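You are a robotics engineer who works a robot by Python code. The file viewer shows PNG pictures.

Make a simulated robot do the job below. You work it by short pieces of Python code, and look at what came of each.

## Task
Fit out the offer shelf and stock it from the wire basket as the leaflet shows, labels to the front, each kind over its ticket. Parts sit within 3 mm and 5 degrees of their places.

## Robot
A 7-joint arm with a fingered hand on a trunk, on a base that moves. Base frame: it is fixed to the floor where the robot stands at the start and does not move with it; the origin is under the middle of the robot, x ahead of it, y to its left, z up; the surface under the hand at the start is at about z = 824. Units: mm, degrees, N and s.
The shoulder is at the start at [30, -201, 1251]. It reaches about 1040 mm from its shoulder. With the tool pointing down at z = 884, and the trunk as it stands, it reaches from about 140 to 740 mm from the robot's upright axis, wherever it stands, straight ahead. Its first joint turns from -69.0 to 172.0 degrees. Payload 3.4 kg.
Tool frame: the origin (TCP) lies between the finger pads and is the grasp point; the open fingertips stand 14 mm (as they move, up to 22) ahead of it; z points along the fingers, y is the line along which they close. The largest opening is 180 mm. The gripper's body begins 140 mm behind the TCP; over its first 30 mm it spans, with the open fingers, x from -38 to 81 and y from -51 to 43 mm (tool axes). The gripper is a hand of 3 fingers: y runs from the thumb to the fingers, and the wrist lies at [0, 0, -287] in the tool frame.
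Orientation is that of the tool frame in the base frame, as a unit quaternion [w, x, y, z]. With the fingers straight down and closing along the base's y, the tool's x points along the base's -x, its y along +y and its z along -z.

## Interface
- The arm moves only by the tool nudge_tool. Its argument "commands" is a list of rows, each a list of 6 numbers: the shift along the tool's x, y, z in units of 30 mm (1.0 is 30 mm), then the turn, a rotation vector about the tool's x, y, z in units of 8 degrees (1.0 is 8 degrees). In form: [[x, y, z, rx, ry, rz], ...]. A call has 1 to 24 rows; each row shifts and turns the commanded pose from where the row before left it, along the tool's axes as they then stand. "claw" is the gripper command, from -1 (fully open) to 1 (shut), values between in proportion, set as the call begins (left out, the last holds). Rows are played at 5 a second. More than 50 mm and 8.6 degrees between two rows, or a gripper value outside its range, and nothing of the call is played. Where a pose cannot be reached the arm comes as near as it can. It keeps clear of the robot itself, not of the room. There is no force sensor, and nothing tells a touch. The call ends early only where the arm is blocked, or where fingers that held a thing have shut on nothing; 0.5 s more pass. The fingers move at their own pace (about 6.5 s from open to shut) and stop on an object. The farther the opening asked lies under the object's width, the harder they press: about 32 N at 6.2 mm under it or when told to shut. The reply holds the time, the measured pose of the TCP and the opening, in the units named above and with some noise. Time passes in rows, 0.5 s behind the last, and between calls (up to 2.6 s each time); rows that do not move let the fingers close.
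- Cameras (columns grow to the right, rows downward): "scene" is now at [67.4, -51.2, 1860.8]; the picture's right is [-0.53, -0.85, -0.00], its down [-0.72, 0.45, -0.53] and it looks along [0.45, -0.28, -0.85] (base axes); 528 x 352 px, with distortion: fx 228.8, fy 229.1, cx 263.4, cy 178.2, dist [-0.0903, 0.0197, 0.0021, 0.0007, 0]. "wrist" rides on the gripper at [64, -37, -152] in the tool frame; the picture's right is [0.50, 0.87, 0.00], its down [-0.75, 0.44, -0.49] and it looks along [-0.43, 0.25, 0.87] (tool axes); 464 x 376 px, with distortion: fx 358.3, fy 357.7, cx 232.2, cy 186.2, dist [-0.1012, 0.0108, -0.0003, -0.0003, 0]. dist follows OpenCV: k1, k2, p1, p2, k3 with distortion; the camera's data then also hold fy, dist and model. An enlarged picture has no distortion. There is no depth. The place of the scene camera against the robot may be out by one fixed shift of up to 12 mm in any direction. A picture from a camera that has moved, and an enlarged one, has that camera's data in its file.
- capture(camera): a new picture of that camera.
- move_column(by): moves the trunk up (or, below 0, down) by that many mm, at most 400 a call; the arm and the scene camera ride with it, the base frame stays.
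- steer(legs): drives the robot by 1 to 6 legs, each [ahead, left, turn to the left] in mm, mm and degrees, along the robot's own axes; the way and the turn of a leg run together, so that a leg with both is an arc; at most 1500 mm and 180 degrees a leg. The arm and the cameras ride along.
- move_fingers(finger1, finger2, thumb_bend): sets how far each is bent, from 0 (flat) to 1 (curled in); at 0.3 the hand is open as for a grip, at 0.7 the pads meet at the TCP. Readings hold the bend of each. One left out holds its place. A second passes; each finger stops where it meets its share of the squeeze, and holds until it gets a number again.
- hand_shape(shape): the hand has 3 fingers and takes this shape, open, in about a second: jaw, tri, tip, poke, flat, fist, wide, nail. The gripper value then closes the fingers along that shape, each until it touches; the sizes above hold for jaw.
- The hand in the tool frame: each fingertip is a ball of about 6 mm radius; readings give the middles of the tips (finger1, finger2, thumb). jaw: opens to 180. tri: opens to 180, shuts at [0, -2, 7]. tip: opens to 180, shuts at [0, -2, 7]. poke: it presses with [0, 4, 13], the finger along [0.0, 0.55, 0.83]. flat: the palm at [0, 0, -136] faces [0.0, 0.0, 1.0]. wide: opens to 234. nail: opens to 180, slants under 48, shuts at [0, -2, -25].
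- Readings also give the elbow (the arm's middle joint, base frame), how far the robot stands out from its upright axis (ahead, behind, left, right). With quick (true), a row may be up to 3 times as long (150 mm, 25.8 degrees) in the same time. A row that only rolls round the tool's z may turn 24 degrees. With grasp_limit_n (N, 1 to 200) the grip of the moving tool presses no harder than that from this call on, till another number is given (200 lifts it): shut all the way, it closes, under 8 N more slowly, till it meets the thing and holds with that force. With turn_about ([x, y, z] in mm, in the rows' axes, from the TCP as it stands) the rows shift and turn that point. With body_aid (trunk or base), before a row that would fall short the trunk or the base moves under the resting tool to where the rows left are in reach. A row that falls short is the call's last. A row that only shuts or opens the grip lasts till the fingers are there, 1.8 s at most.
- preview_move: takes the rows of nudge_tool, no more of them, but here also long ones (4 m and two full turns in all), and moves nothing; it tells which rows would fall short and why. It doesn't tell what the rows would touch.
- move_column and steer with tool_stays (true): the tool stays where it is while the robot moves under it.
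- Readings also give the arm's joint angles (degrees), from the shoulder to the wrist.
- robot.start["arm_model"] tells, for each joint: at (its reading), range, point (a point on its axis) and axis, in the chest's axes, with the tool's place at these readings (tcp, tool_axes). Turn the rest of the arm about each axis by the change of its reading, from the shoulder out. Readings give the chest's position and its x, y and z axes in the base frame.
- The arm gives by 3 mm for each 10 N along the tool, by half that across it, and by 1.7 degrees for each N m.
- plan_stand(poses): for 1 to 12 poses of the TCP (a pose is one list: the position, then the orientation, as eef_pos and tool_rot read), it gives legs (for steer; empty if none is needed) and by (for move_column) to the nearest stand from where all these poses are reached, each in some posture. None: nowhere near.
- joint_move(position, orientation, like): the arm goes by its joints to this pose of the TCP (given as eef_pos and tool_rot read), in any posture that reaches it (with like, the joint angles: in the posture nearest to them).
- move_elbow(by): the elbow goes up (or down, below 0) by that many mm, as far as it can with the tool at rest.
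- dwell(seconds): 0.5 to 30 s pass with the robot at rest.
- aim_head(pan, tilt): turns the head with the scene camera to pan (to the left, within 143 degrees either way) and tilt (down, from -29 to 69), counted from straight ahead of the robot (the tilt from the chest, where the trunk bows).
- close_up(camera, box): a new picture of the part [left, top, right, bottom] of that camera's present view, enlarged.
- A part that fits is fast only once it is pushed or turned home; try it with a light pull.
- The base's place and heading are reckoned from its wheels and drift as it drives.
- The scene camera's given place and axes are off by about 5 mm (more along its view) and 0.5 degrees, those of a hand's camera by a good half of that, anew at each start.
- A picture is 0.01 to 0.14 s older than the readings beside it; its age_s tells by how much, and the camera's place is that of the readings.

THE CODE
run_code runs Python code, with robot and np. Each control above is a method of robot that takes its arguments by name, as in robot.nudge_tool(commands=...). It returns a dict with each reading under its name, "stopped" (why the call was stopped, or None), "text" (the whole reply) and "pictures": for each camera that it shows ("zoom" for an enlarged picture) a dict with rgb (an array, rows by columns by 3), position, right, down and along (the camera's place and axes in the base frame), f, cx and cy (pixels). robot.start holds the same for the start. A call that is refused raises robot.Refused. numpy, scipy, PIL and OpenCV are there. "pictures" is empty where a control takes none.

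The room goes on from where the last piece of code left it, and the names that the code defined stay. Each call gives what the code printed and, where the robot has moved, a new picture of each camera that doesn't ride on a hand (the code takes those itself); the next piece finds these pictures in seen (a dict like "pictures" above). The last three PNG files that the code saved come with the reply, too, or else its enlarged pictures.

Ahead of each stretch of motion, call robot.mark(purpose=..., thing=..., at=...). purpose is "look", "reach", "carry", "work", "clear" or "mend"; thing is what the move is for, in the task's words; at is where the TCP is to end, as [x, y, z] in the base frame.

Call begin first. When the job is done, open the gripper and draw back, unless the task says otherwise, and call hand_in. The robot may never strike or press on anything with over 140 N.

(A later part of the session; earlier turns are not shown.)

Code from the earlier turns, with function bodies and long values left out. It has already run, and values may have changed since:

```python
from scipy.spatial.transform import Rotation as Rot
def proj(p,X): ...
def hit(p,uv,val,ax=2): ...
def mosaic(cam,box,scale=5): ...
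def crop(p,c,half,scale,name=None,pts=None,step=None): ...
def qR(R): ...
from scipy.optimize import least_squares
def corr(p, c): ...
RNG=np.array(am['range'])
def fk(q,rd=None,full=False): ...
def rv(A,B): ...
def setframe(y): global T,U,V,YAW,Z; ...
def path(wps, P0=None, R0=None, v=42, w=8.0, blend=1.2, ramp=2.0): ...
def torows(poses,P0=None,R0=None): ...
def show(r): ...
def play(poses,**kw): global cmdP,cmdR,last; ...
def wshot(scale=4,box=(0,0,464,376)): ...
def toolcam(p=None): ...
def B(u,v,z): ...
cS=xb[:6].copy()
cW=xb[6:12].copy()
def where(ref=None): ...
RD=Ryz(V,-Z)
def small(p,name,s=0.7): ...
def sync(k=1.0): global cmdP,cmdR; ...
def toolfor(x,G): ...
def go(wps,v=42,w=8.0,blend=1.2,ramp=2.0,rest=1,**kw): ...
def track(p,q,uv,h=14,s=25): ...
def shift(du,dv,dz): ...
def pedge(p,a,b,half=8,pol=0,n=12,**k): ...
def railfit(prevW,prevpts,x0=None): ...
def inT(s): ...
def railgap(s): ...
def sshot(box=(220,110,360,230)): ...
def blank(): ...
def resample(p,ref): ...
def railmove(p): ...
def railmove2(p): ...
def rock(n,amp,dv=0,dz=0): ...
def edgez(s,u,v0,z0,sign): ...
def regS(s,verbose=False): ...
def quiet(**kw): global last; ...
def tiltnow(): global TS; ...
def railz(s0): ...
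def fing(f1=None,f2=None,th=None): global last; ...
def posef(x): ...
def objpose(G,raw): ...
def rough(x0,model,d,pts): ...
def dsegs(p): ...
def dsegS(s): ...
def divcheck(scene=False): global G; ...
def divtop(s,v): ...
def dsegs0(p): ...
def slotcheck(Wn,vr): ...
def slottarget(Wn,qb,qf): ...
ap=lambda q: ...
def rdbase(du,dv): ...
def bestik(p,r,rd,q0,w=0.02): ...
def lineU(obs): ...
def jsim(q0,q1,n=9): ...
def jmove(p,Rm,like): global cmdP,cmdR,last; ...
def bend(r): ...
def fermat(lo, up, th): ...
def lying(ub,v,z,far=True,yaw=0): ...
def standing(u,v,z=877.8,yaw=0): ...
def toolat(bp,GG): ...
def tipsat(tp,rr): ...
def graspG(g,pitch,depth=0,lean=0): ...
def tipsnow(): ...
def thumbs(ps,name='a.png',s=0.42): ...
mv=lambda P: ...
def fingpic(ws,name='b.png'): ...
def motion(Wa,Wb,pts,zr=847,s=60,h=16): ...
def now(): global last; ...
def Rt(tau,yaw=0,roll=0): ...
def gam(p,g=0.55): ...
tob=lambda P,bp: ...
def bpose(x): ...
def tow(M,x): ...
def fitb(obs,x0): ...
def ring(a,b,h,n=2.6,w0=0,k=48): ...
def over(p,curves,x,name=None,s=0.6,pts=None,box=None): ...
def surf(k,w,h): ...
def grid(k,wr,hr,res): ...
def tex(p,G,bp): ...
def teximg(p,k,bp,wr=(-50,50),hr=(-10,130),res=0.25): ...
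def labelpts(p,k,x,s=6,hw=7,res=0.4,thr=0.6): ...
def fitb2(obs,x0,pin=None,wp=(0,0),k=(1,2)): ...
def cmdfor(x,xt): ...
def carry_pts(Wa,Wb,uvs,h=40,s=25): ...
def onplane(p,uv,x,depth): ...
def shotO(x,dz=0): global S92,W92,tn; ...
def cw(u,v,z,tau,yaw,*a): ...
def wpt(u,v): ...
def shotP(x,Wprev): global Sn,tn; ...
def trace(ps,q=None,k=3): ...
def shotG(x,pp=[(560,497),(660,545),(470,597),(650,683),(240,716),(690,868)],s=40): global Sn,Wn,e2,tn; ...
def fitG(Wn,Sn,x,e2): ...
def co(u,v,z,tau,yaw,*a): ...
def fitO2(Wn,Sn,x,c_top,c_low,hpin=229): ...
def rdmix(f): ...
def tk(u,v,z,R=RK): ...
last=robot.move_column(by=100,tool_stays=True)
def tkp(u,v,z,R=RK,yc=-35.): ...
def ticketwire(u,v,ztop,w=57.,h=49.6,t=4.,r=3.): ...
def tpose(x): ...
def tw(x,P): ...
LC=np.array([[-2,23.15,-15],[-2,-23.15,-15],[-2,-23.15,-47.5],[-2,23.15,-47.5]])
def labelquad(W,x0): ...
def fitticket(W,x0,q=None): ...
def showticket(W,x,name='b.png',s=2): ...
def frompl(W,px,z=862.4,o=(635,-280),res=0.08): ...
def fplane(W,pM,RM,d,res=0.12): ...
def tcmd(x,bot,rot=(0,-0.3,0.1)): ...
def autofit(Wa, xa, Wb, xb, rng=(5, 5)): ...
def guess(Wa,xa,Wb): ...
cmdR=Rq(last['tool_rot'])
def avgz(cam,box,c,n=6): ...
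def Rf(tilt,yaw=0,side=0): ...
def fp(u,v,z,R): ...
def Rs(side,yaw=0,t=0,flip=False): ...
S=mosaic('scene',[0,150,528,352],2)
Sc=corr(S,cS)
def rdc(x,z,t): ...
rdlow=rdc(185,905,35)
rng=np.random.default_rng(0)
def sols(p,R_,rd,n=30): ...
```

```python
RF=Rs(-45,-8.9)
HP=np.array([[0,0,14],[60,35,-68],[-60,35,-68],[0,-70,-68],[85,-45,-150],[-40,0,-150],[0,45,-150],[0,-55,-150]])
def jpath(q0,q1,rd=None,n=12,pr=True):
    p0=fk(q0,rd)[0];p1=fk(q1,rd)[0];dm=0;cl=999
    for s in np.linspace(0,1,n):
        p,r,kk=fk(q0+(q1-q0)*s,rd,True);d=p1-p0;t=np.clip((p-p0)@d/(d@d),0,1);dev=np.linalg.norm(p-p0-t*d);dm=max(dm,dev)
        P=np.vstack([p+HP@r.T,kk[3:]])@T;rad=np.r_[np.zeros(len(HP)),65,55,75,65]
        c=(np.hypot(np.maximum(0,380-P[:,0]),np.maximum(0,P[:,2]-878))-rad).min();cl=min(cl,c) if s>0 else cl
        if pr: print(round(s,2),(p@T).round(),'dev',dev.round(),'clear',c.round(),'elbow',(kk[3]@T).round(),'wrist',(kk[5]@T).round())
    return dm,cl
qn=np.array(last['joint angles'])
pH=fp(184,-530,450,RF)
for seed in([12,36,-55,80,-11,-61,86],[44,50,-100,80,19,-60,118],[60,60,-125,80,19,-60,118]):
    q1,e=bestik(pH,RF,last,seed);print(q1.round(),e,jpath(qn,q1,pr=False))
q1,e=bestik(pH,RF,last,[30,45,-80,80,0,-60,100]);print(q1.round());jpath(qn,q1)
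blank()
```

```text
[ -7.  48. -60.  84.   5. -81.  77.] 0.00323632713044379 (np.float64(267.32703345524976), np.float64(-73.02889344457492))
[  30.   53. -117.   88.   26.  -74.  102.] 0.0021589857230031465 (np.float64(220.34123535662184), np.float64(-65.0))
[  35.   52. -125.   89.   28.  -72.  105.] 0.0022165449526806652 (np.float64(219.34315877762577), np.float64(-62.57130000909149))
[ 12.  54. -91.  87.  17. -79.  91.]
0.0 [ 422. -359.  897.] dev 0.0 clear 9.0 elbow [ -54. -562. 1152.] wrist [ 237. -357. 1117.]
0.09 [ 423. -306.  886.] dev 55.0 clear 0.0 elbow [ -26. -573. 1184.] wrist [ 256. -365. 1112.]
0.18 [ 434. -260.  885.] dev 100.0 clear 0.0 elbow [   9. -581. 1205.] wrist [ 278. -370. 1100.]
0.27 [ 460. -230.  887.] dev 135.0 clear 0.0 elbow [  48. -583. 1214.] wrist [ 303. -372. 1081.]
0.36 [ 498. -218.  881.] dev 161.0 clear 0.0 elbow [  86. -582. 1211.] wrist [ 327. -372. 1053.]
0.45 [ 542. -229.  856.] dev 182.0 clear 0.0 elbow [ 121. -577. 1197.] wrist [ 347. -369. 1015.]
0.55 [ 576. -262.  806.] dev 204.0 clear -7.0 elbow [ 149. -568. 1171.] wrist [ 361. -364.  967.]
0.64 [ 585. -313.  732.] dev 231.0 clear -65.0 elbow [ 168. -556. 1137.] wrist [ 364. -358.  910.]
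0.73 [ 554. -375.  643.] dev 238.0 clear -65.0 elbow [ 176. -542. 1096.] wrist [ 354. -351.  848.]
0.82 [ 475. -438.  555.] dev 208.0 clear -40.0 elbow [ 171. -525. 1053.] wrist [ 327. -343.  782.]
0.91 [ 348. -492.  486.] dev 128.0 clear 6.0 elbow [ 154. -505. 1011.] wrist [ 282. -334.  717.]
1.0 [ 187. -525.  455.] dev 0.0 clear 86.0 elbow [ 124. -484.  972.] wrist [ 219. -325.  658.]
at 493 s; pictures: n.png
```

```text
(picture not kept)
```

```python
for yaw1,zA in((120,620),(90,560),(60,520)):
    RA=Rt(0,yaw1)
    ps=path([(shift(-25,0,25),None,18),(B(270,-430,890),Rt(-8,160),40),(B(170,-480,zA),RA,45)])
    print(yaw1,len(ps),robot.preview_move(commands=torows(ps))['text'][:200]);qa=trace(ps,k=4)
    for seed in([12,50,-90,80,15,-70,90],):
        q1,e=bestik(pH,RF,last,seed);print(q1.round(),e,jpath(qa,q1,n=8,pr=True))
blank()
```

```text
120 16 every row is in reach
fingertips at the last pose, as now bent (base frame): [[123.0, -497.0, 613.0], [115.0, -492.0, 612.0], [134.0, -488.0, 613.0]]
[ 422. -365.  896.] [ 112.  119. -119.  139. -127.   55.  -55.] 0.0 [ -60. -560. 1152.] [ 238. -365. 1116.]
[ 350. -390.  907.] [ 108.  125. -108.  141. -113.   69.  -57.] 0.0 [ -97. -548. 1160.] [ 217. -378. 1161.]
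[ 257. -436.  853.] [ 103.  126. -110.  133. -106.   80.  -50.] 0.0 [-110. -544. 1174.] [ 224. -423. 1138.]
[ 199. -466.  698.] [ 108.  129. -136.  120. -119.   65.  -35.] 0.0 [-127. -529. 1138.] [ 189. -459.  985.]
[ 170. -480.  620.] [ 118.  134. -147.  109. -122.   62.  -32.] 0.0 [-137. -506. 1089.] [ 170. -480.  907.]
0.0 [ 170. -480.  620.] dev 0.0 clear 129.0 elbow [-137. -506. 1089.] wrist [ 170. -480.  907.]
0.14 [ 246. -505.  669.] dev 94.0 clear 79.0 elbow [ -95. -549. 1165.] wrist [ 189. -525.  950.]
0.29 [ 351. -508.  710.] dev 204.0 clear 0.0 elbow [ -27. -575. 1211.] wrist [ 234. -541.  970.]
0.43 [ 453. -501.  724.] dev 302.0 clear 0.0 elbow [  50. -583. 1218.] wrist [ 287. -528.  956.]
0.57 [ 520. -503.  695.] dev 359.0 clear -48.0 elbow [ 117. -576. 1186.] wrist [ 326. -494.  906.]
0.71 [ 514. -520.  620.] dev 344.0 clear -53.0 elbow [ 157. -556. 1123.] wrist [ 333. -444.  830.]
0.86 [ 403. -538.  520.] dev 223.0 clear -4.0 elbow [ 159. -525. 1046.] wrist [ 299. -387.  741.]
1.0 [ 187. -525.  455.] dev 0.0 clear 86.0 elbow [ 121. -484.  971.] wrist [ 219. -325.  658.]
[ 12.  54. -90.  87.  17. -79.  91.] 0.0013440280349097313 (np.float64(359.0198400943885), np.float64(-52.903544666968344))
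90 18 every row is in reach
fingertips at the last pose, as now bent (base frame): [[121.0, -497.0, 554.0], [117.0, -489.0, 553.0], [134.0, -495.0, 554.0]]
[ 422. -365.  896.] [ 112.  119. -119.  139. -127.   55.  -55.] 0.0 [ -60. -560. 1152.] [ 238. -365. 1116.]
[ 347. -391.  907.] [ 108.  125. -107.  141. -113.   70.  -57.] 0.0 [ -97. -548. 1161.] [ 217. -379. 1162.]
[ 258. -436.  849.] [ 103.  126. -110.  133. -107.   80.  -46.] 0.0 [-108. -545. 1173.] [ 225. -421. 1134.]
[ 214. -458.  705.] [ 111.  129. -136.  122. -121.   68.  -21.] 0.0 [-120. -530. 1129.] [ 200. -446.  992.]
[ 173. -479.  569.] [ 131.  147. -147.  103. -130.   69.  -17.] 7.9 [-154. -443. 1007.] [ 171. -485.  862.]
[ 170. -480.  560.] [ 131.  147. -147.  101. -129.   69.  -16.] 13.1 [-153. -443. 1006.] [ 169. -492.  857.]
0.0 [ 169. -487.  570.] dev 0.0 clear 136.0 elbow [-153. -443. 1006.] wrist [ 169. -492.  857.]
0.14 [ 230. -572.  649.] dev 131.0 clear 101.0 elbow [-141. -511. 1108.] wrist [ 162. -566.  928.]
0.29 [ 339. -608.  728.] dev 261.0 clear 24.0 elbow [ -83. -557. 1188.] wrist [ 206. -597.  982.]
0.43 [ 457. -603.  770.] dev 369.0 clear 0.0 elbow [   2. -580. 1223.] wrist [ 273. -588.  990.]
0.57 [ 540. -586.  753.] dev 425.0 clear -33.0 elbow [  88. -581. 1207.] wrist [ 331. -547.  946.]
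0.71 [ 544. -576.  668.] dev 398.0 clear -65.0 elbow [ 148. -564. 1146.] wrist [ 351. -484.  859.]
0.86 [ 428. -566.  543.] dev 258.0 clear -21.0 elbow [ 161. -531. 1058.] wrist [ 314. -408.  754.]
1.0 [ 187. -525.  455.] dev 0.0 clear 86.0 elbow [ 121. -484.  971.] wrist [ 219. -325.  658.]
[ 12.  54. -90.  87.  17. -79.  91.] 0.0013440280349097313 (np.float64(425.2620510724202), np.float64(-65.0))
60 22 every row is in reach
fingertips at the last pose, as now bent (base frame): [[119.0, -497.0, 514.0], [120.0, -488.0, 513.0], [132.0, -502.0, 514.0]]
[ 422. -365.  896.] [ 112.  119. -119.  139. -127.   55.  -55.] 0.0 [ -60. -560. 1152.] [ 238. -365. 1116.]
[ 348. -391.  907.] [ 108.  125. -107.  141. -113.   70.  -57.] 0.0 [ -97. -548. 1161.] [ 217. -378. 1162.]
[ 262. -434.  860.] [ 104.  125. -109.  134. -106.   81.  -46.] 0.0 [-105. -546. 1173.] [ 227. -418. 1144.]
[ 231. -449.  747.] [ 109.  127. -130.  127. -119.   72.  -18.] 0.0 [-114. -536. 1141.] [ 211. -432. 1033.]
[ 201. -465.  633.] [ 123.  136. -147.  113. -128.   69.    1.] 0.0 [-134. -495. 1061.] [ 193. -453.  920.]
[ 172. -479.  527.] [ 133.  147. -147.   95. -127.   68.    7.] 38.1 [-144. -442.  997.] [ 171. -514.  842.]
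[ 170. -480.  520.] [ 134.  147. -147.   94. -126.   68.    7.] 42.3 [-142. -442.  995.] [ 170. -520.  838.]
0.0 [ 169. -505.  551.] dev 0.0 clear 135.0 elbow [-142. -442.  995.] wrist [ 170. -520.  838.]
0.14 [ 232. -609.  643.] dev 152.0 clear 117.0 elbow [-137. -511. 1098.] wrist [ 161. -596.  921.]
0.29 [ 345. -654.  733.] dev 294.0 clear 29.0 elbow [ -82. -557. 1181.] wrist [ 206. -626.  983.]
0.43 [ 467. -648.  782.] dev 404.0 clear 0.0 elbow [   2. -580. 1221.] wrist [ 278. -613.  996.]
0.57 [ 551. -621.  765.] dev 454.0 clear -27.0 elbow [  89. -581. 1207.] wrist [ 339. -566.  951.]
0.71 [ 553. -599.  676.] dev 415.0 clear -65.0 elbow [ 149. -564. 1146.] wrist [ 359. -496.  862.]
0.86 [ 433. -577.  546.] dev 265.0 clear -26.0 elbow [ 162. -530. 1059.] wrist [ 319. -414.  754.]
1.0 [ 187. -525.  455.] dev 0.0 clear 86.0 elbow [ 121. -484.  971.] wrist [ 219. -325.  658.]
[ 12.  54. -90.  87.  17. -79.  91.] 0.0013440280349097313 (np.float64(453.7322997380886), np.float64(-65.0))
at 493 s; pictures: scene, n.png
```

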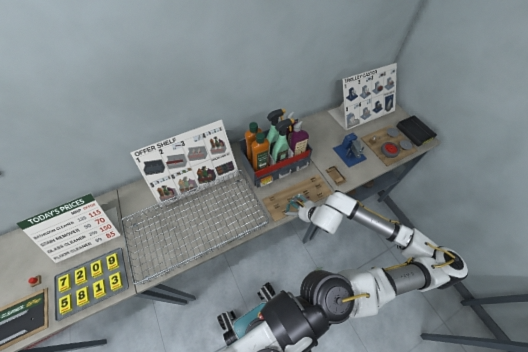

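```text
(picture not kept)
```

```python
from scipy.optimize import minimize
def legcost(q0,q1,n=9):
    p0=fk(q0)[0];p1=fk(q1)[0];d=p1-p0;res=[];pp=p0
    for s in np.linspace(0,1,n)[1:]:
        p,r,kk=fk(q0+(q1-q0)*s,None,True);t=np.clip((p-p0)@d/(d@d),0,1);dev=np.linalg.norm(p-p0-t*d)
        P=np.vstack([p+HP@r.T,kk[3:]])@T;rad=np.r_[np.zeros(len(HP)),65,55,75,65]
        c=(np.where(P[:,2]>878,np.hypot(np.maximum(0,380-P[:,0]),P[:,2]-878),380-P[:,0])-rad).min()
        body=(-P[:,1]-rad-230).min()
        res+=[3*max(0,55-c),2*max(0,dev-150),2*max(0,-body),np.linalg.norm(p-pp)*0.3,2*max(0,min(p0[2],p1[2])-25-p[2])];pp=p
    return np.r_[res,0.25*(q1-q0)]
psA=path([(shift(-20,-5,25),None,18),(B(300,-450,900),Rt(-22,175),40)])
qa=trace(psA,k=4)
def f(x):
    qv,q1=x[:7],x[7:];a,b=fk(q1);m=np.minimum(x-np.tile(RNG[:,0],2),np.tile(RNG[:,1],2)-x)
    return np.r_[legcost(qa,qv),legcost(qv,q1),3*(a-pH),15*rv(b,RF),2*np.maximum(0,18-m)]
o=least_squares(f,np.r_[[60,85,-125,100,-70,0,20],[20,52,-100,87,17,-77,95]],max_nfev=40)
qv,q1=o.x[:7],o.x[7:];print(qv.round(),q1.round());print(jpath(qa,qv,n=8));print(jpath(qv,q1,n=8))
blank()
```

```text
[ 423. -365.  896.] [ 112.  119. -119.  139. -127.   55.  -55.] 0.0 [ -60. -560. 1152.] [ 238. -365. 1116.]
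[ 354. -409.  909.] [ 106.  129. -107.  139. -111.   62.  -69.] 0.0 [-127. -534. 1163.] [ 205. -403. 1155.]
[ 300. -450.  900.] [ 101.  134. -102.  135. -103.   68.  -77.] 0.0 [-155. -520. 1178.] [ 193. -441. 1166.]
[  31.  111. -108.  116.  -61.   -5.   13.] [  38.   51. -129.   89.   29.  -72.  107.]
0.0 [ 300. -450.  900.] dev 0.0 clear 75.0 elbow [-155. -520. 1178.] wrist [ 193. -441. 1166.]
0.14 [ 300. -427.  879.] dev 26.0 clear 75.0 elbow [-140. -532. 1220.] wrist [ 199. -449. 1147.]
0.29 [ 298. -410.  857.] dev 47.0 clear 77.0 elbow [-118. -542. 1255.] wrist [ 203. -457. 1124.]
0.43 [ 294. -401.  832.] dev 60.0 clear 72.0 elbow [ -90. -550. 1283.] wrist [ 203. -465. 1097.]
0.57 [ 286. -403.  804.] dev 63.0 clear 55.0 elbow [ -59. -558. 1302.] wrist [ 196. -473. 1067.]
0.71 [ 272. -415.  771.] dev 56.0 clear 63.0 elbow [ -27. -564. 1312.] wrist [ 183. -482. 1036.]
0.86 [ 247. -440.  735.] dev 36.0 clear 90.0 elbow [   4. -568. 1315.] wrist [ 162. -491. 1004.]
1.0 [ 210. -475.  699.] dev 0.0 clear 138.0 elbow [  32. -572. 1310.] wrist [ 132. -500.  974.]
(np.float64(63.42301906920463), np.float64(54.84188586375818))
0.0 [ 210. -475.  699.] dev 0.0 clear 138.0 elbow [  32. -572. 1310.] wrist [ 132. -500.  974.]
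0.14 [ 245. -481.  655.] dev 39.0 clear 118.0 elbow [  57. -581. 1260.] wrist [ 150. -491.  926.]
0.29 [ 265. -493.  607.] dev 63.0 clear 81.0 elbow [  83. -582. 1210.] wrist [ 166. -476.  876.]
0.43 [ 268. -508.  559.] dev 71.0 clear 66.0 elbow [ 110. -574. 1161.] wrist [ 181. -456.  827.]
0.57 [ 258. -520.  515.] dev 65.0 clear 73.0 elbow [ 138. -559. 1114.] wrist [ 193. -431.  780.]
0.71 [ 238. -528.  481.] dev 49.0 clear 96.0 elbow [ 164. -535. 1070.] wrist [ 203. -400.  735.]
0.86 [ 212. -531.  460.] dev 25.0 clear 93.0 elbow [ 190. -504. 1031.] wrist [ 212. -365.  695.]
1.0 [ 187. -526.  455.] dev 0.0 clear 87.0 elbow [ 213. -467.  996.] wrist [ 218. -325.  659.]
(np.float64(71.20549121510994), np.float64(66.44758865458243))
at 493 s; pictures: n.png
```

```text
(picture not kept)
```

```python
robot.mark(purpose='mend',thing='glass cleaner ticket',at=[float(x) for x in fp(184,-548.5,35,RF)])
play(psA,claw=0.6,grasp_limit_n=15);where()
qa=np.array(last['joint angles'])
q1,e=bestik(pH,RF,last,[18,54,-100,87,20,-77,95])
print(jpath(qa,qv,n=8));print(q1.round(),jpath(qv,q1,n=8))
blank()
```

```text
t 495.6 stop None pos [ 253.9 -475.4  901.3] err [0.43 2.36 1.3 ] rot err(tool) [-0.19 -0.23  0.2 ] width 36.8
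  bend [0.62, 0.62, 0.62] tips [[20.7, 11.7, 7.0], [-20.9, 12.3, 6.9], [-0.1, -24.9, 6.3]] q [100.8, 133.4, -101.0, 136.0, -103.4, 69.2, -74.9] elbow [-201.7, -505.5, 1181.2] base [0.0, -2.1, 0.2] chest [15.8, -6.9, 1220.7]
TCP uvz [ 300.2  -448.15  899.94] minus cmd [ 0.2   1.85 -0.06] rot vs ref [-0.16 -0.31  0.24]
0.0 [ 299. -443.  905.] dev 0.0 clear 77.0 elbow [-153. -520. 1181.] wrist [ 192. -432. 1172.]
0.14 [ 300. -419.  884.] dev 28.0 clear 76.0 elbow [-138. -532. 1221.] wrist [ 200. -441. 1152.]
0.29 [ 298. -402.  861.] dev 49.0 clear 77.0 elbow [-116. -542. 1256.] wrist [ 205. -450. 1128.]
0.43 [ 294. -393.  835.] dev 63.0 clear 73.0 elbow [ -88. -551. 1283.] wrist [ 204. -459. 1100.]
0.57 [ 287. -396.  806.] dev 67.0 clear 54.0 elbow [ -57. -558. 1302.] wrist [ 198. -469. 1069.]
0.71 [ 273. -410.  772.] dev 59.0 clear 61.0 elbow [ -26. -563. 1312.] wrist [ 185. -479. 1036.]
0.86 [ 248. -436.  735.] dev 37.0 clear 89.0 elbow [   5. -568. 1314.] wrist [ 163. -489. 1004.]
1.0 [ 211. -474.  699.] dev 0.0 clear 138.0 elbow [  32. -572. 1309.] wrist [ 133. -499.  974.]
(np.float64(66.52067372574068), np.float64(54.39707947218465))
0.0 [ 211. -474.  699.] dev 0.0 clear 138.0 elbow [  32. -572. 1309.] wrist [ 133. -499.  974.]
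0.14 [ 265. -488.  664.] dev 58.0 clear 104.0 elbow [  60. -580. 1264.] wrist [ 159. -493.  931.]
0.29 [ 303. -507.  626.] dev 100.0 clear 53.0 elbow [  85. -582. 1216.] wrist [ 182. -481.  885.]
0.43 [ 321. -526.  585.] dev 124.0 clear 25.0 elbow [ 106. -576. 1167.] wrist [ 201. -462.  838.]
0.57 [ 317. -543.  544.] dev 127.0 clear 24.0 elbow [ 122. -562. 1117.] wrist [ 215. -437.  791.]
0.71 [ 292. -550.  506.] dev 106.0 clear 49.0 elbow [ 134. -542. 1068.] wrist [ 222. -406.  744.]
0.86 [ 247. -546.  475.] dev 63.0 clear 81.0 elbow [ 142. -516. 1021.] wrist [ 224. -368.  699.]
1.0 [ 187. -525.  455.] dev 0.0 clear 86.0 elbow [ 144. -483.  978.] wrist [ 219. -325.  658.]
[  18.   54. -100.   87.   20.  -77.   95.] (np.float64(126.70868911726583), np.float64(24.240590212287486))
at 496 s; pictures: scene, n.png
```

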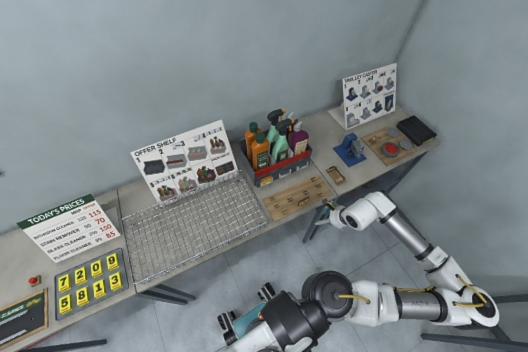

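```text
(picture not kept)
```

```python
qv2=np.array([31,110,-113,113,-58,-14,16.])
print(jpath(qa,qv2,n=8))
pv,Rv=fk(qv2)
try:
    jmove(pv,Rv,qv2);print(last['text'])
except robot.Refused as e: print('refused',e)
q1,e=bestik(pH,RF,last,[28,52,-115,87,24,-75,101]);print(q1.round(),jpath(np.array(last['joint angles']),q1,n=8))
blank()
```

```text
0.0 [ 299. -443.  905.] dev 0.0 clear 77.0 elbow [-153. -520. 1181.] wrist [ 192. -432. 1172.]
0.14 [ 303. -418.  882.] dev 33.0 clear 72.0 elbow [-138. -532. 1221.] wrist [ 200. -443. 1149.]
0.29 [ 303. -403.  857.] dev 58.0 clear 72.0 elbow [-115. -542. 1255.] wrist [ 204. -454. 1121.]
0.43 [ 301. -399.  829.] dev 74.0 clear 65.0 elbow [ -87. -551. 1281.] wrist [ 201. -466. 1090.]
0.57 [ 293. -410.  796.] dev 78.0 clear 48.0 elbow [ -57. -558. 1300.] wrist [ 191. -478. 1056.]
0.71 [ 276. -437.  759.] dev 69.0 clear 64.0 elbow [ -26. -564. 1309.] wrist [ 172. -491. 1021.]
0.86 [ 244. -478.  721.] dev 44.0 clear 102.0 elbow [   4. -569. 1311.] wrist [ 144. -504.  989.]
1.0 [ 196. -532.  688.] dev 0.0 clear 163.0 elbow [  31. -573. 1306.] wrist [ 107. -518.  960.]
(np.float64(77.71977067073038), np.float64(48.41440413992869))
t 499.1 stop None pos [ 143.8 -548.9  687.1] err [ 1.75 -0.05 -0.75] rot err(tool) [-0.22  0.1   0.19] width 36.8
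  bend [0.62, 0.62, 0.62] tips [[20.7, 11.7, 7.0], [-20.9, 12.3, 6.9], [-0.1, -24.9, 6.3]] q [29.4, 110.4, -112.2, 114.4, -56.3, -15.1, 14.4] elbow [-22.6, -570.4, 1310.9] base [0.0, -2.1, 0.2] chest [14.4, -7.8, 1220.8]
time_s: 499.1
eef_pos: [143.8, -548.9, 687.1]
tool_rot: [0.135, -0.284, 0.946, -0.081]
width: 36.8
shape: jaw
bend: [0.62, 0.62, 0.62]
fingertips: [[20.7, 11.7, 7.0], [-20.9, 12.3, 6.9], [-0.1, -24.9, 6.3]]
joint angles: [29.4, 110.4, -112.2, 114.4, -56.3, -15.1, 14.4]
elbow: [-22.6, -570.4, 1310.9]
trunk travel left (down, up): [-327.0, 216.0]
robot x, y, heading: [0.0, -2.1, 0.2]
stands out: [258.0, 258.0, 239.0, 659.0]
chest position: [14.4, -7.8, 1220.8]
chest axes: [[0.9987, 0.0003, -0.0508], [0.0, 1.0, 0.0065], [0.0508, -0.0064, 0.9987]]
head pan, tilt: [-32.1, 57.8]
0.0 [ 193. -528.  691.] dev 0.0 clear 166.0 elbow [  31. -573. 1309.] wrist [ 104. -514.  964.]
0.14 [ 230. -541.  652.] dev 40.0 clear 129.0 elbow [  56. -582. 1262.] wrist [ 128. -506.  919.]
0.29 [ 255. -554.  612.] dev 69.0 clear 90.0 elbow [  81. -583. 1213.] wrist [ 151. -492.  872.]
0.43 [ 265. -565.  571.] dev 84.0 clear 71.0 elbow [ 104. -576. 1164.] wrist [ 171. -472.  825.]
0.57 [ 262. -569.  531.] dev 85.0 clear 72.0 elbow [ 126. -562. 1116.] wrist [ 188. -445.  780.]
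0.71 [ 246. -565.  497.] dev 70.0 clear 89.0 elbow [ 146. -541. 1070.] wrist [ 202. -411.  736.]
0.86 [ 220. -551.  471.] dev 41.0 clear 93.0 elbow [ 163. -513. 1026.] wrist [ 212. -371.  695.]
1.0 [ 187. -525.  455.] dev 0.0 clear 86.0 elbow [ 178. -478.  987.] wrist [ 219. -325.  658.]
[  28.   54. -115.   88.   25.  -75.  101.] (np.float64(84.60896111707824), np.float64(71.49729607834394))
at 499 s; pictures: scene, n.png
```

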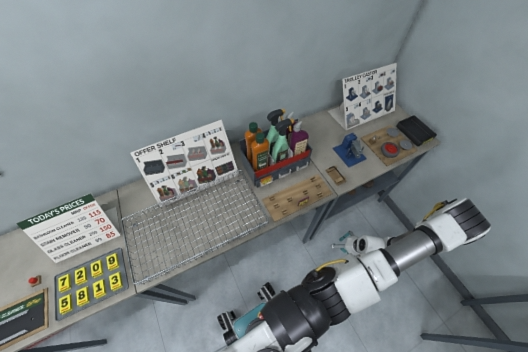

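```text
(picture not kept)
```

```python
jmove(pH,RF,q1)
last=robot.move_column(by=-210);print(last['text']);where()
W=corr(wshot(2),cW);small(W,'a.png',0.9)
```

```text
t 502.8 stop None pos [ 133.8 -541.5  454.1] err [ 0.18  0.07 -0.85] rot err(tool) [-0.02  0.08  0.14] width 36.8
  bend [0.62, 0.62, 0.62] tips [[20.7, 11.7, 7.0], [-20.9, 12.3, 6.9], [-0.1, -24.9, 6.3]] q [25.4, 54.4, -110.3, 89.1, 22.9, -76.4, 99.7] elbow [121.8, -496.9, 984.4] base [0.0, -2.1, 0.2] chest [16.1, -6.4, 1219.2]
time_s: 506.0
eef_pos: [134.6, -542.3, 245.4]
tool_rot: [0.233, 0.732, 0.563, -0.305]
width: 36.8
shape: jaw
bend: [0.62, 0.62, 0.62]
fingertips: [[20.7, 11.7, 7.0], [-20.9, 12.3, 6.9], [-0.1, -24.9, 6.3]]
joint angles: [-0.5, 51.7, -60.0, 89.7, 0.4, -80.7, 84.8]
elbow: [43.6, -484.4, 753.1]
trunk travel left (down, up): [-117.0, 426.0]
robot x, y, heading: [0.1, -2.1, 0.2]
stands out: [412.0, 256.0, 239.0, 573.0]
chest position: [103.9, -5.8, 1009.5]
chest axes: [[0.9417, 0.0018, -0.3364], [0.0, 1.0, 0.0052], [0.3364, -0.0049, 0.9417]]
head pan, tilt: [-32.1, 57.8]
TCP uvz [ 187.19 -525.9   244.48] minus cmd [   0.05   -0.42 -210.47] rot vs ref [ 0.04 -0.17 -0.07]
cam in tool [  64.66  -38.9  -151.18] [0. 0. 0.] [[0.5026, 0.8645, -0.0036], [-0.7526, 0.4356, -0.494], [-0.4256, 0.2511, 0.8694]]
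at 506 s; pictures: scene, a.png
```

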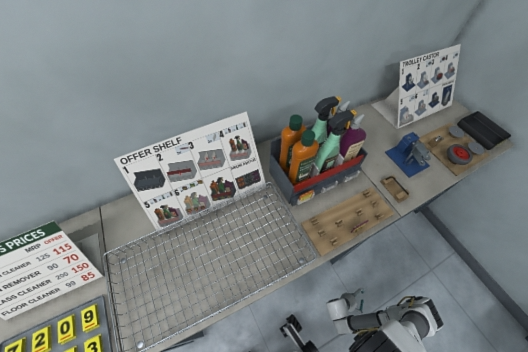

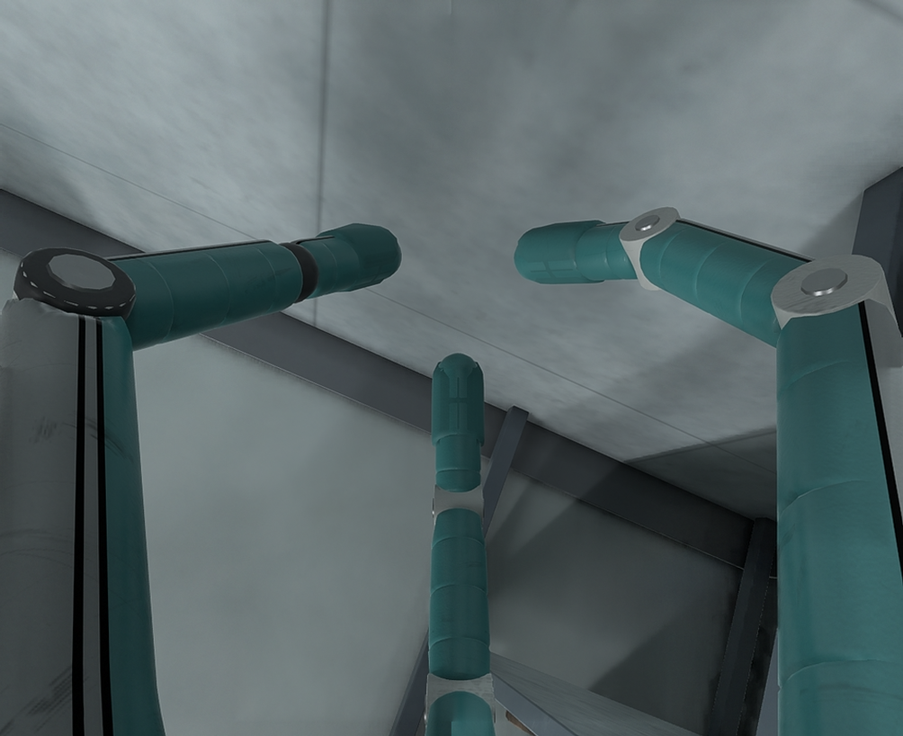

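```python
last=robot.move_column(by=-105);cmdP=pH-[0,0,315];show(last);print(last['stands out']);where()
W=corr(wshot(4),cW);WF1=W;small(W,'a.png',0.55)
```

```text
t 508.0 stop None pos [ 133.3 -542.4  141.4] err [-0.32 -0.83  1.45] rot err(tool) [ 0.02 -0.13 -0.13] width 36.8
  bend [0.62, 0.62, 0.62] tips [[20.7, 11.7, 7.0], [-20.9, 12.3, 6.9], [-0.1, -24.9, 6.3]] q [-10.4, 34.1, -24.8, 87.3, -20.6, -74.2, 66.5] elbow [-22.0, -407.0, 636.0] base [0.1, -2.1, 0.2] chest [162.6, -4.5, 905.2]
[592.0, 256.0, 239.0, 573.0]
TCP uvz [ 186.21 -525.56  139.06] minus cmd [-0.93 -0.08 -0.89] rot vs ref [-0.15  0.08 -0.16]
cam in tool [  65.55  -38.28 -150.95] [0. 0. 0.] [[0.5004, 0.8658, -0.0044], [-0.7557, 0.4343, -0.4902], [-0.4225, 0.2486, 0.8716]]
at 508 s; pictures: scene, a.png
```

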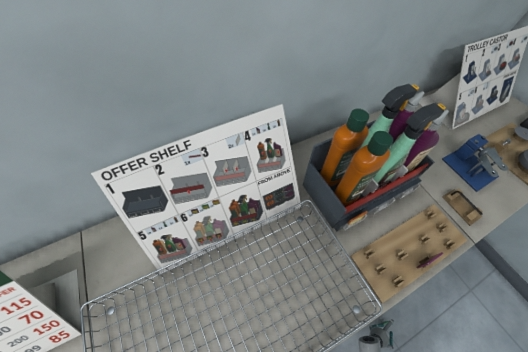

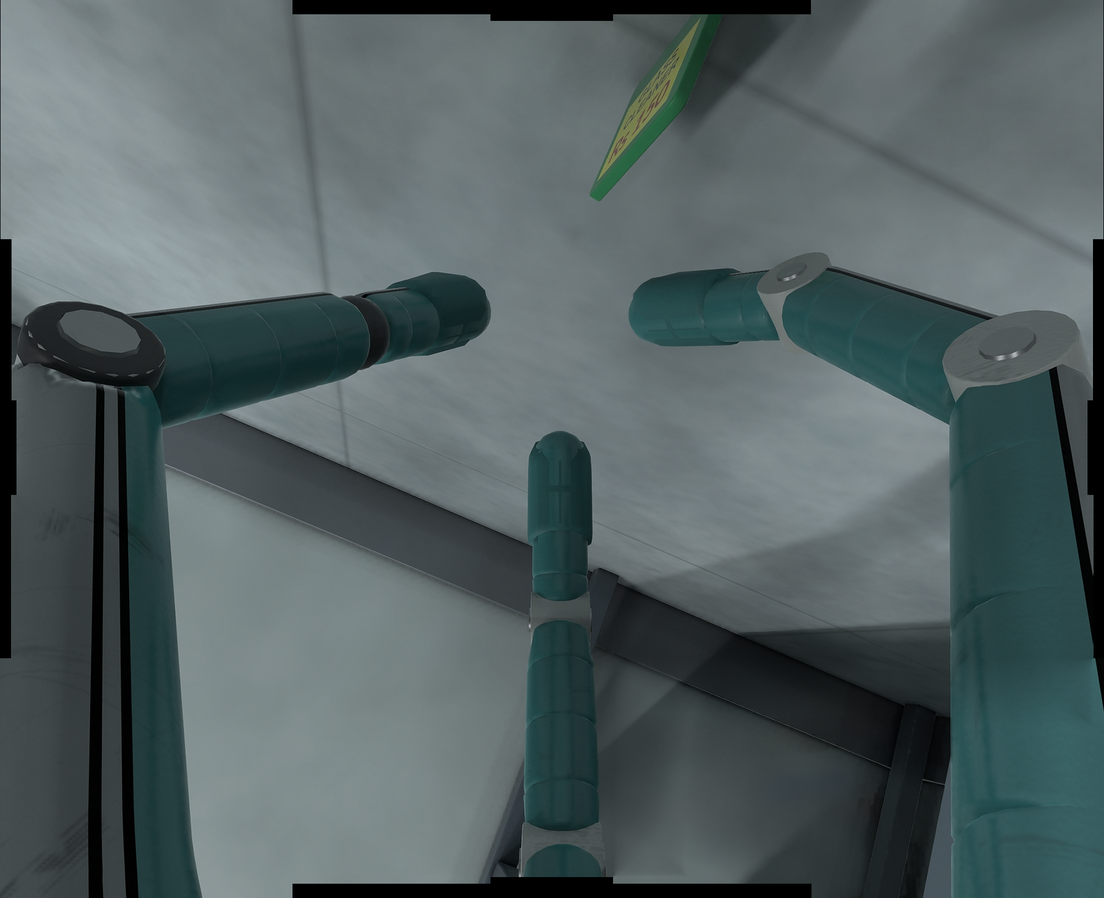

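```python
x0=np.r_[182,-561.3,0,np.degrees(Rot.from_matrix(Rot.from_euler('xz',[180,-8.9],degrees=True).as_matrix()).as_rotvec())]
xf1=fitticket(WF1,x0,np.array([(627,112),(704,16),(680,88),(598,178)])/0.55)
print(Rot.from_matrix(tpose(xf1)).as_euler('xyz',degrees=True),tw(xf1,[0,0,-25]))
cs=crop(WF1,(1190,200),(160,200),2.4,pts=np.vstack([proj(WF1,tw(xf1,c)@T.T) for c in ticketwire(0,0,0,57.5,50)]+[proj(WF1,tw(xf1,LC)@T.T)]));cs.save('a.png')
```

```text
ticket [ 183.19 -552.43    7.18  175.19  -15.39    1.1 ] res 0.09 bottom L,R [[177.9, -577.0, 59.1], [187.9, -520.5, 55.0]]
[175.94  -1.07 -10.  ] [[ 183.04 -550.61   32.11]]
at 508 s; pictures: a.png
```

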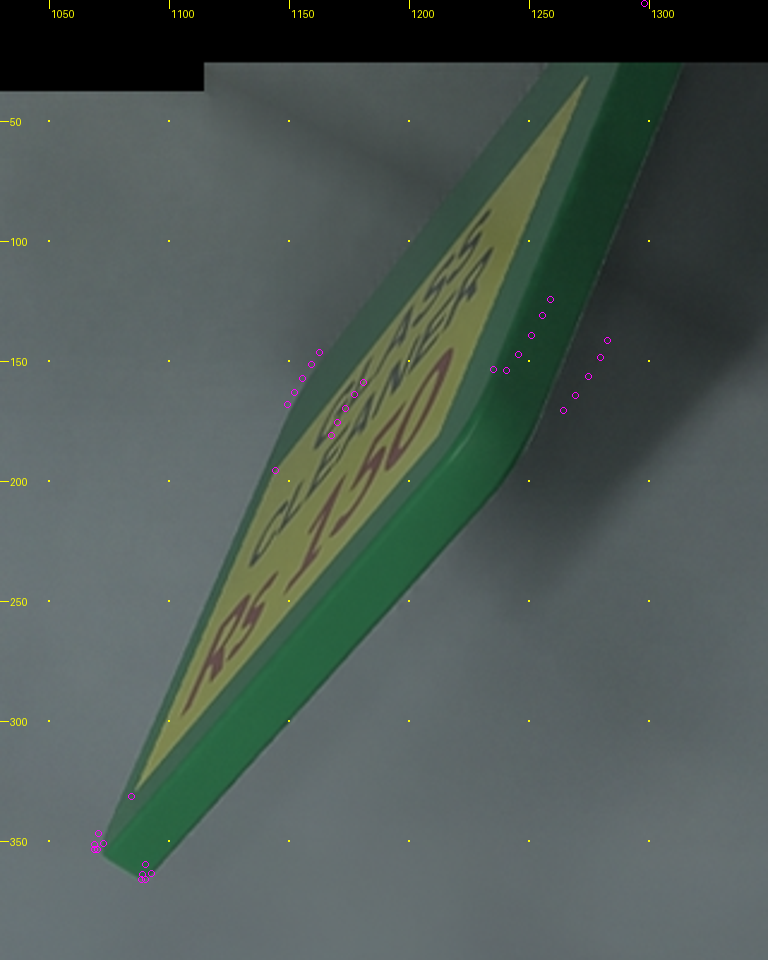

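```python
xf1=fitticket(WF1,x0,np.array([(1144,195),(1275,29),(1213,180),(1085,331)]))
print(Rot.from_matrix(tpose(xf1)).as_euler('xyz',degrees=True),tw(xf1,[0,0,-25]))
G1=np.array([0,-13.5,-35.]);g=tw(xf1,G1)[0];print(g)
pM,RM=toolcam();off=cmdP-pM
pg=fp(*g,RF)+off;pa=pg-RF@[0,0,42]
ps=path([(pa,RF,25),(pg,RF,12)]);print(robot.preview_move(commands=torows(ps))['text'][:300]);trace(ps,k=2);showticket(WF1,xf1)
```

```text
ticket [ 183.19 -567.34   -5.24  179.06  -14.47    0.2 ] res 0.0 bottom L,R [[178.5, -595.4, 44.9], [187.7, -538.7, 44.6]]
[179.66  -0.15  -9.24] [[ 183.15 -567.18   19.76]]
[ 185.3  -553.8    29.68]
every row is in reach
fingertips at the last pose, as now bent (base frame): [[147.0, -559.0, 16.0], [140.0, -588.0, 45.0], [108.0, -564.0, 30.0]]
[ 188. -525.  134.] [ -9.  34. -25.  85. -20. -73.  67.] 0.0 [  24. -400.  631.] [ 219. -324.  337.]
[ 191. -522.   94.] [ -3.  30. -28.  75. -22. -69.  68.] 0.0 [  42. -379.  604.] [ 223. -321.  297.]
[ 193. -527.   60.] [  2.  28. -30.  64. -22. -64.  70.] 0.0 [  62. -361.  583.] [ 224. -326.  264.]
[ 191. -541.   43.] [  4.  27. -31.  58. -23. -59.  71.] 0.0 [  74. -355.  575.] [ 222. -341.  246.]
[ 189. -549.   36.] [  6.  27. -31.  54. -23. -57.  72.] 0.0 [  81. -352.  571.] [ 221. -349.  239.]
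at 508 s; pictures: scene, b.png
```

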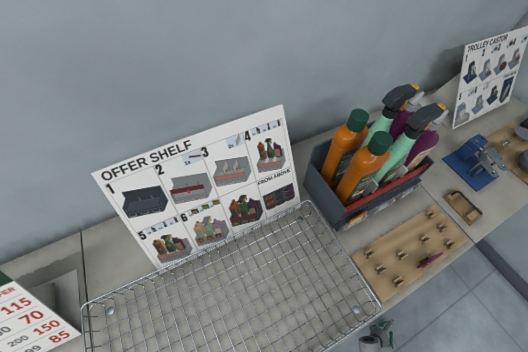

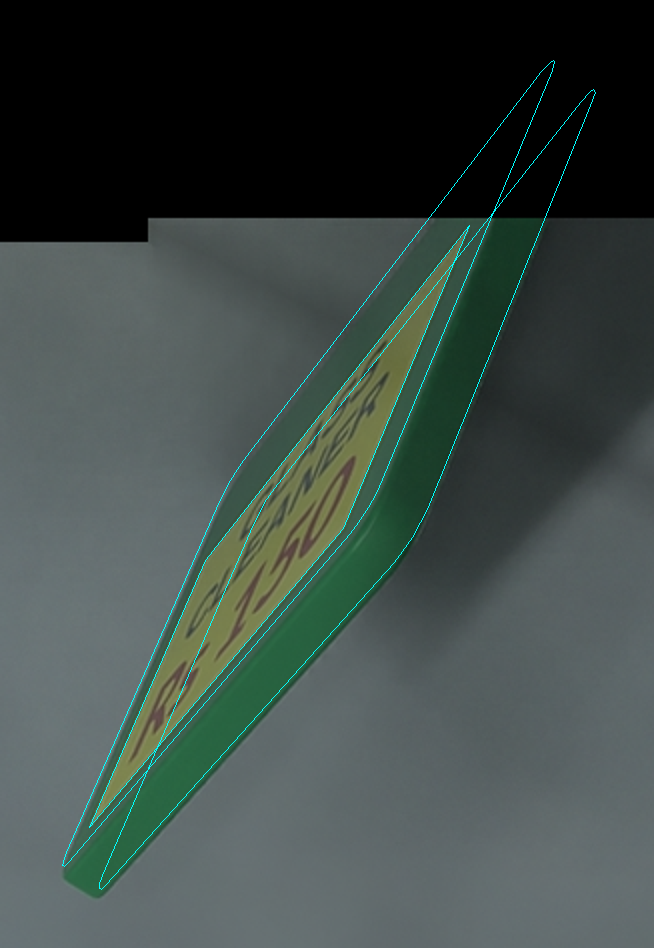

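```python
RF=Rs(-45,-9.1)
pg=fp(184.8+1,-551,32.7,RF)+off;pa=pg-RF@[0,0,42]
go([(pa,RF,25),(pg,RF,12)]);pM,RM=where()
W=corr(wshot(4,(120,30,360,260)),cW);WF2=W;small(W,'a.png',0.9)
xf2=autofit(WF1,xf1,W,xf1+[-.5,2.5,2.5,0,0,0]);showticket(W,xf2)
def intool(x,G):
    pM,RM=toolcam();print('grip point in tool',RM.T@(T@tw(x,G)[0]-pM),'normal in tool',RM.T@T@tpose(x)[:,0],'euler',Rot.from_matrix(tpose(x)).as_euler('xyz',degrees=True))
intool(xf2,G1)
```

```text
t 510.4 stop None pos [ 133.6 -562.6   38.3] err [-0.65  0.07 -0.23] rot err(tool) [0.2  0.05 0.02] width 36.8
  bend [0.62, 0.62, 0.62] tips [[20.7, 11.7, 7.0], [-20.9, 12.3, 6.9], [-0.1, -24.9, 6.3]] q [4.2, 26.8, -30.0, 56.9, -23.4, -58.9, 71.2] elbow [37.4, -360.6, 572.3] base [0.0, -2.1, 0.2] chest [162.7, -4.3, 905.2]
TCP uvz [ 188.37 -545.8    37.81] minus cmd [-1.51  0.62 -0.73] rot vs ref [0.06 0.1  0.08]
cam in tool [  64.56  -38.24 -151.95] [0. 0. 0.] [[0.4992, 0.8666, -0.0025], [-0.755, 0.4335, -0.492], [-0.4251, 0.2475, 0.8706]]
ticket [ 183.41 -566.56   -3.8   179.09  -14.76    0.12] res 0.0 bottom L,R [[178.7, -594.7, 46.3], [188.1, -537.9, 46.1]]
grip point in tool [-0.68 -1.59 10.1 ] normal in tool [-0.  1.  0.] euler [179.71  -0.1   -9.42]
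at 510 s; pictures: scene, a.png, b.png
```

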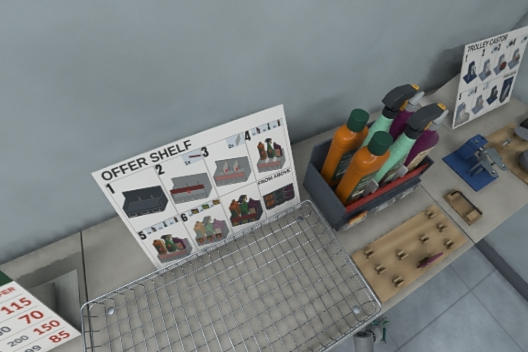

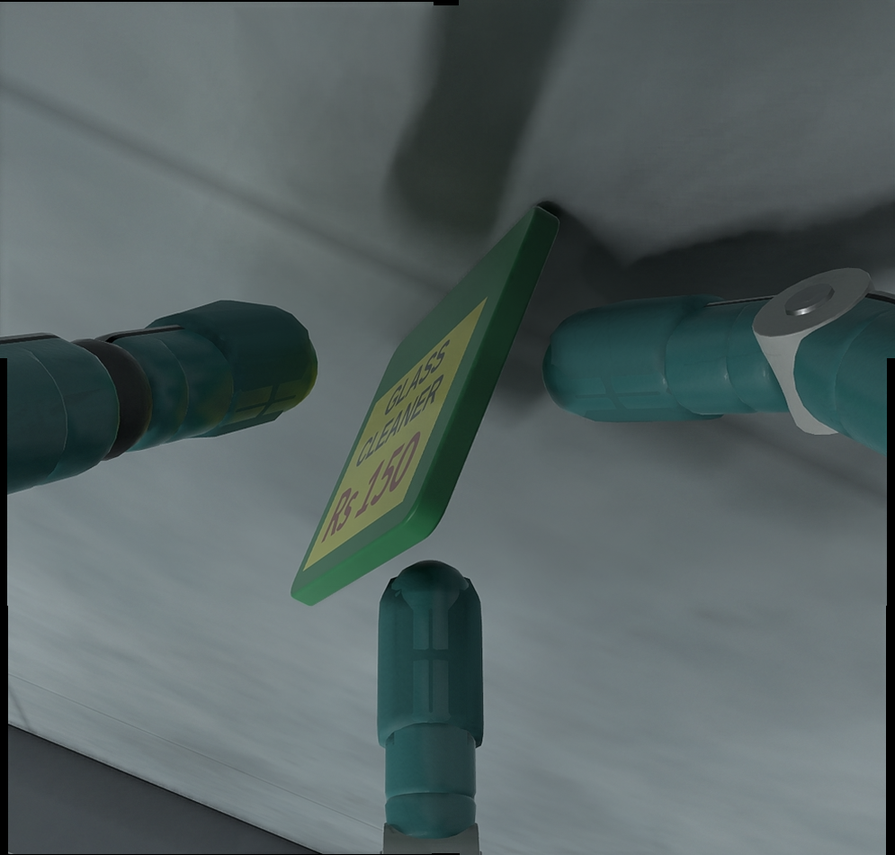

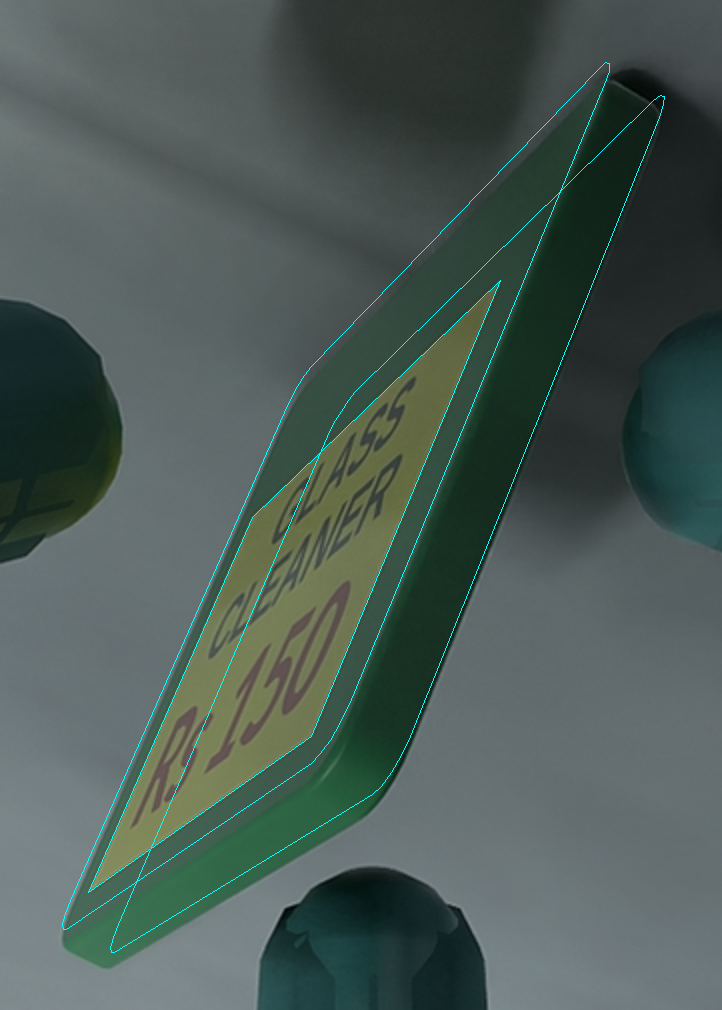

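```python
LC=np.array([[-2.3,23.15,-13.8],[-2.3,-23.15,-13.8],[-2.3,-23.15,-46.3],[-2.3,23.15,-46.3]])
p=cmdP+cmdR@[-1,0.6,2.5]
play([(p,cmdR)]*8,claw=1,grasp_limit_n=15);where()
W=corr(wshot(4,(120,30,360,260)),cW);WF3=W;small(W,'a.png',0.9)
xf2=fitticket(WF2,xf2,proj(WF2,tw(xf2,LC+[.3,0,-1.2])@T.T))
xf3=autofit(WF2,xf2,W,xf2);showticket(W,xf3);intool(xf3,G1)
```

```text
t 512.3 stop None pos [ 132.5 -564.2   38.9] err [-1.7   1.02  1.43] rot err(tool) [0.2  0.05 0.02] width 5.0
  bend [0.7, 0.7, 0.69] tips [[5.1, 5.1, 5.2], [-3.8, 5.3, 6.6], [0.5, -6.0, 7.3]] q [4.4, 26.9, -30.0, 56.4, -23.3, -58.5, 71.2] elbow [40.1, -360.6, 573.9] base [0.0, -2.1, 0.2] chest [162.7, -4.3, 905.2]
TCP uvz [ 190.4  -547.71   36.02] minus cmd [ 0.32  1.24 -1.45] rot vs ref [0.01 0.11 0.09]
cam in tool [  66.43  -35.4  -150.43] [0. 0. 0.] [[0.4989, 0.8667, -0.0034], [-0.7552, 0.4329, -0.4923], [-0.4252, 0.2482, 0.8704]]
ticket [ 183.71 -566.59   -2.59  179.1   -14.76    0.13] res 0.0 bottom L,R [[178.9, -594.7, 47.6], [188.4, -538.0, 47.3]]
ticket [ 187.97 -566.17   -3.46  179.66  -11.29    2.83] res 0.11 bottom L,R [[182.8, -594.6, 46.4], [190.0, -537.6, 46.6]]
grip point in tool [-0.56 -1.02  6.86] normal in tool [ 0.    1.   -0.05] euler [-179.85   -1.79   -7.19]
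at 512 s; pictures: scene, a.png, b.png
```

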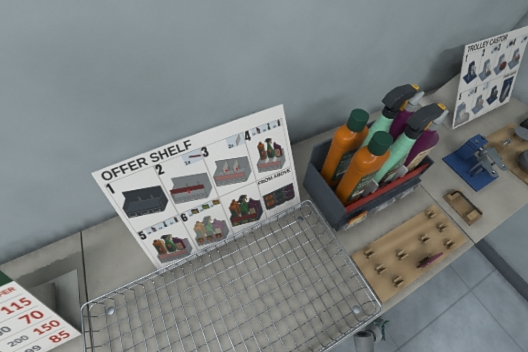

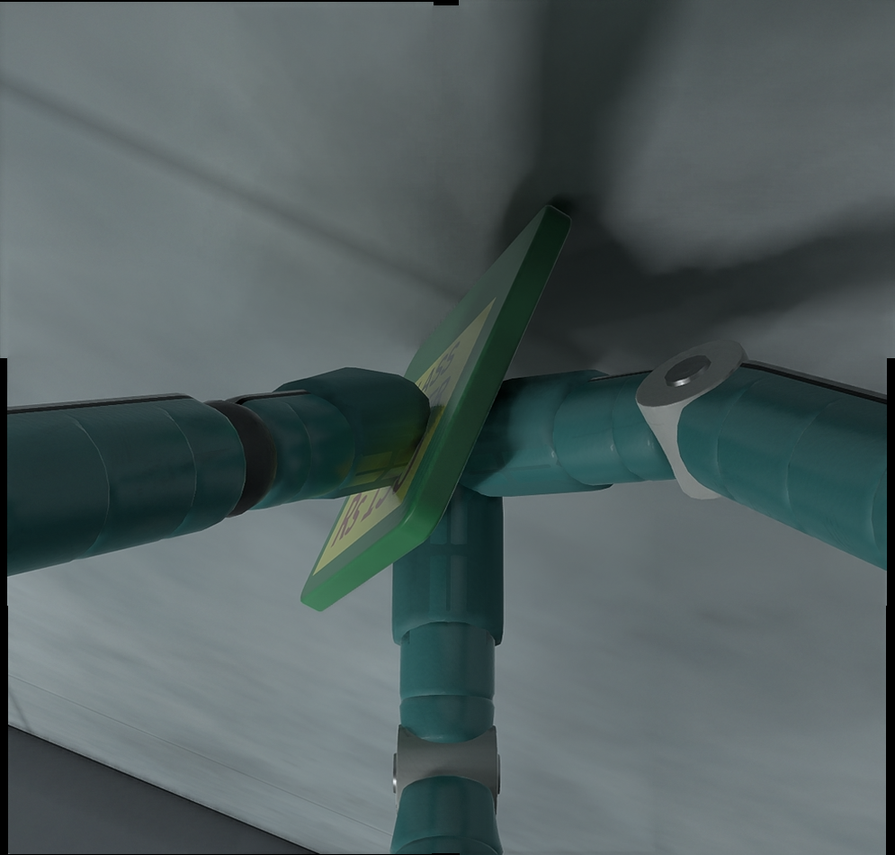

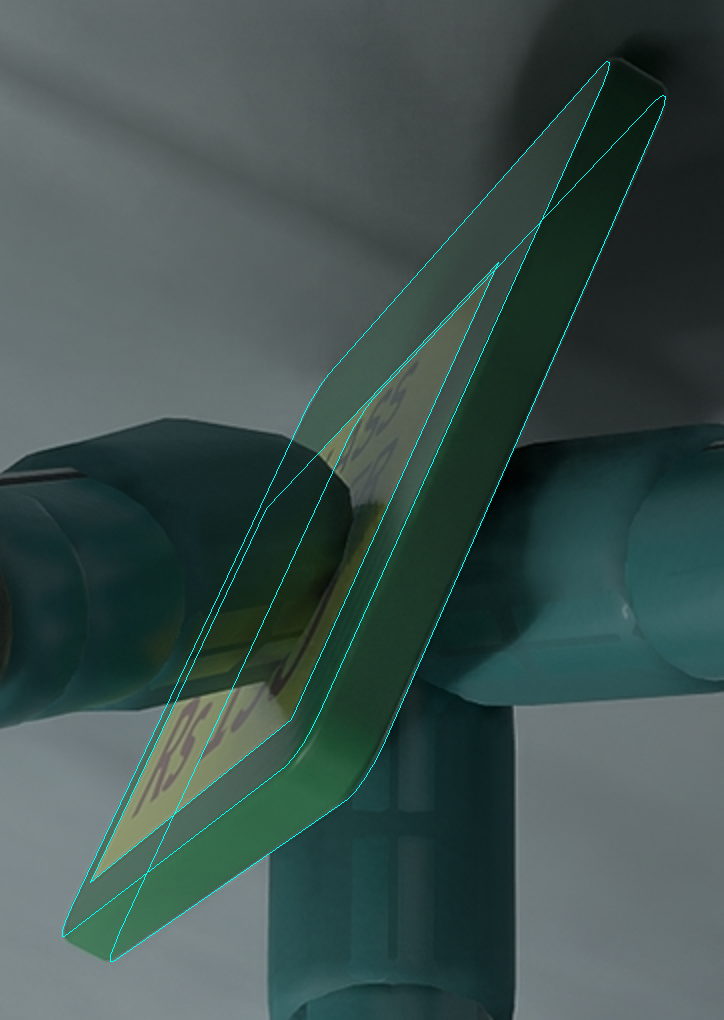

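```python
robot.mark(purpose='mend',thing='glass cleaner ticket',at=[float(x) for x in fp(428.5,-541,868,Rs(45))])
go([(shift(0,0,15),None,10),(shift(0,0,110),None,28)]);where()
W=corr(wshot(4,(120,30,360,260)),cW);WF4=W
xf4=autofit(WF3,xf3,W,guess(WF3,xf3,W));showticket(W,xf4);intool(xf4,G1)
```

```text
t 514.4 stop None pos [ 133.9 -564.8  148. ] err [-0.3   0.42  0.53] rot err(tool) [0.2  0.05 0.02] width 4.9
  bend [0.7, 0.7, 0.69] tips [[5.1, 5.1, 5.2], [-3.3, 4.9, 6.2], [0.5, -6.0, 7.3]] q [-11.3, 36.4, -23.5, 87.7, -18.4, -72.9, 66.3] elbow [-20.9, -419.7, 646.8] base [0.0, -2.1, 0.2] chest [161.7, -4.1, 906.2]
TCP uvz [ 189.61 -548.32  147.1 ] minus cmd [-0.47  0.63 -0.38] rot vs ref [ 0.11  0.05 -0.02]
cam in tool [  64.77  -37.46 -151.46] [0. 0. 0.] [[0.5007, 0.8657, -0.0014], [-0.7538, 0.4352, -0.4924], [-0.4256, 0.2476, 0.8704]]
ticket [ 187.02 -565.1   108.07  180.49  -10.58    1.96] res 0.03 bottom L,R [[182.5, -594.3, 157.6], [189.3, -537.2, 158.5]]
grip point in tool [-0.17 -1.17  5.59] normal in tool [ 0.01  1.   -0.05] euler [-179.12   -1.19   -6.72]
at 514 s; pictures: scene, b.png
```

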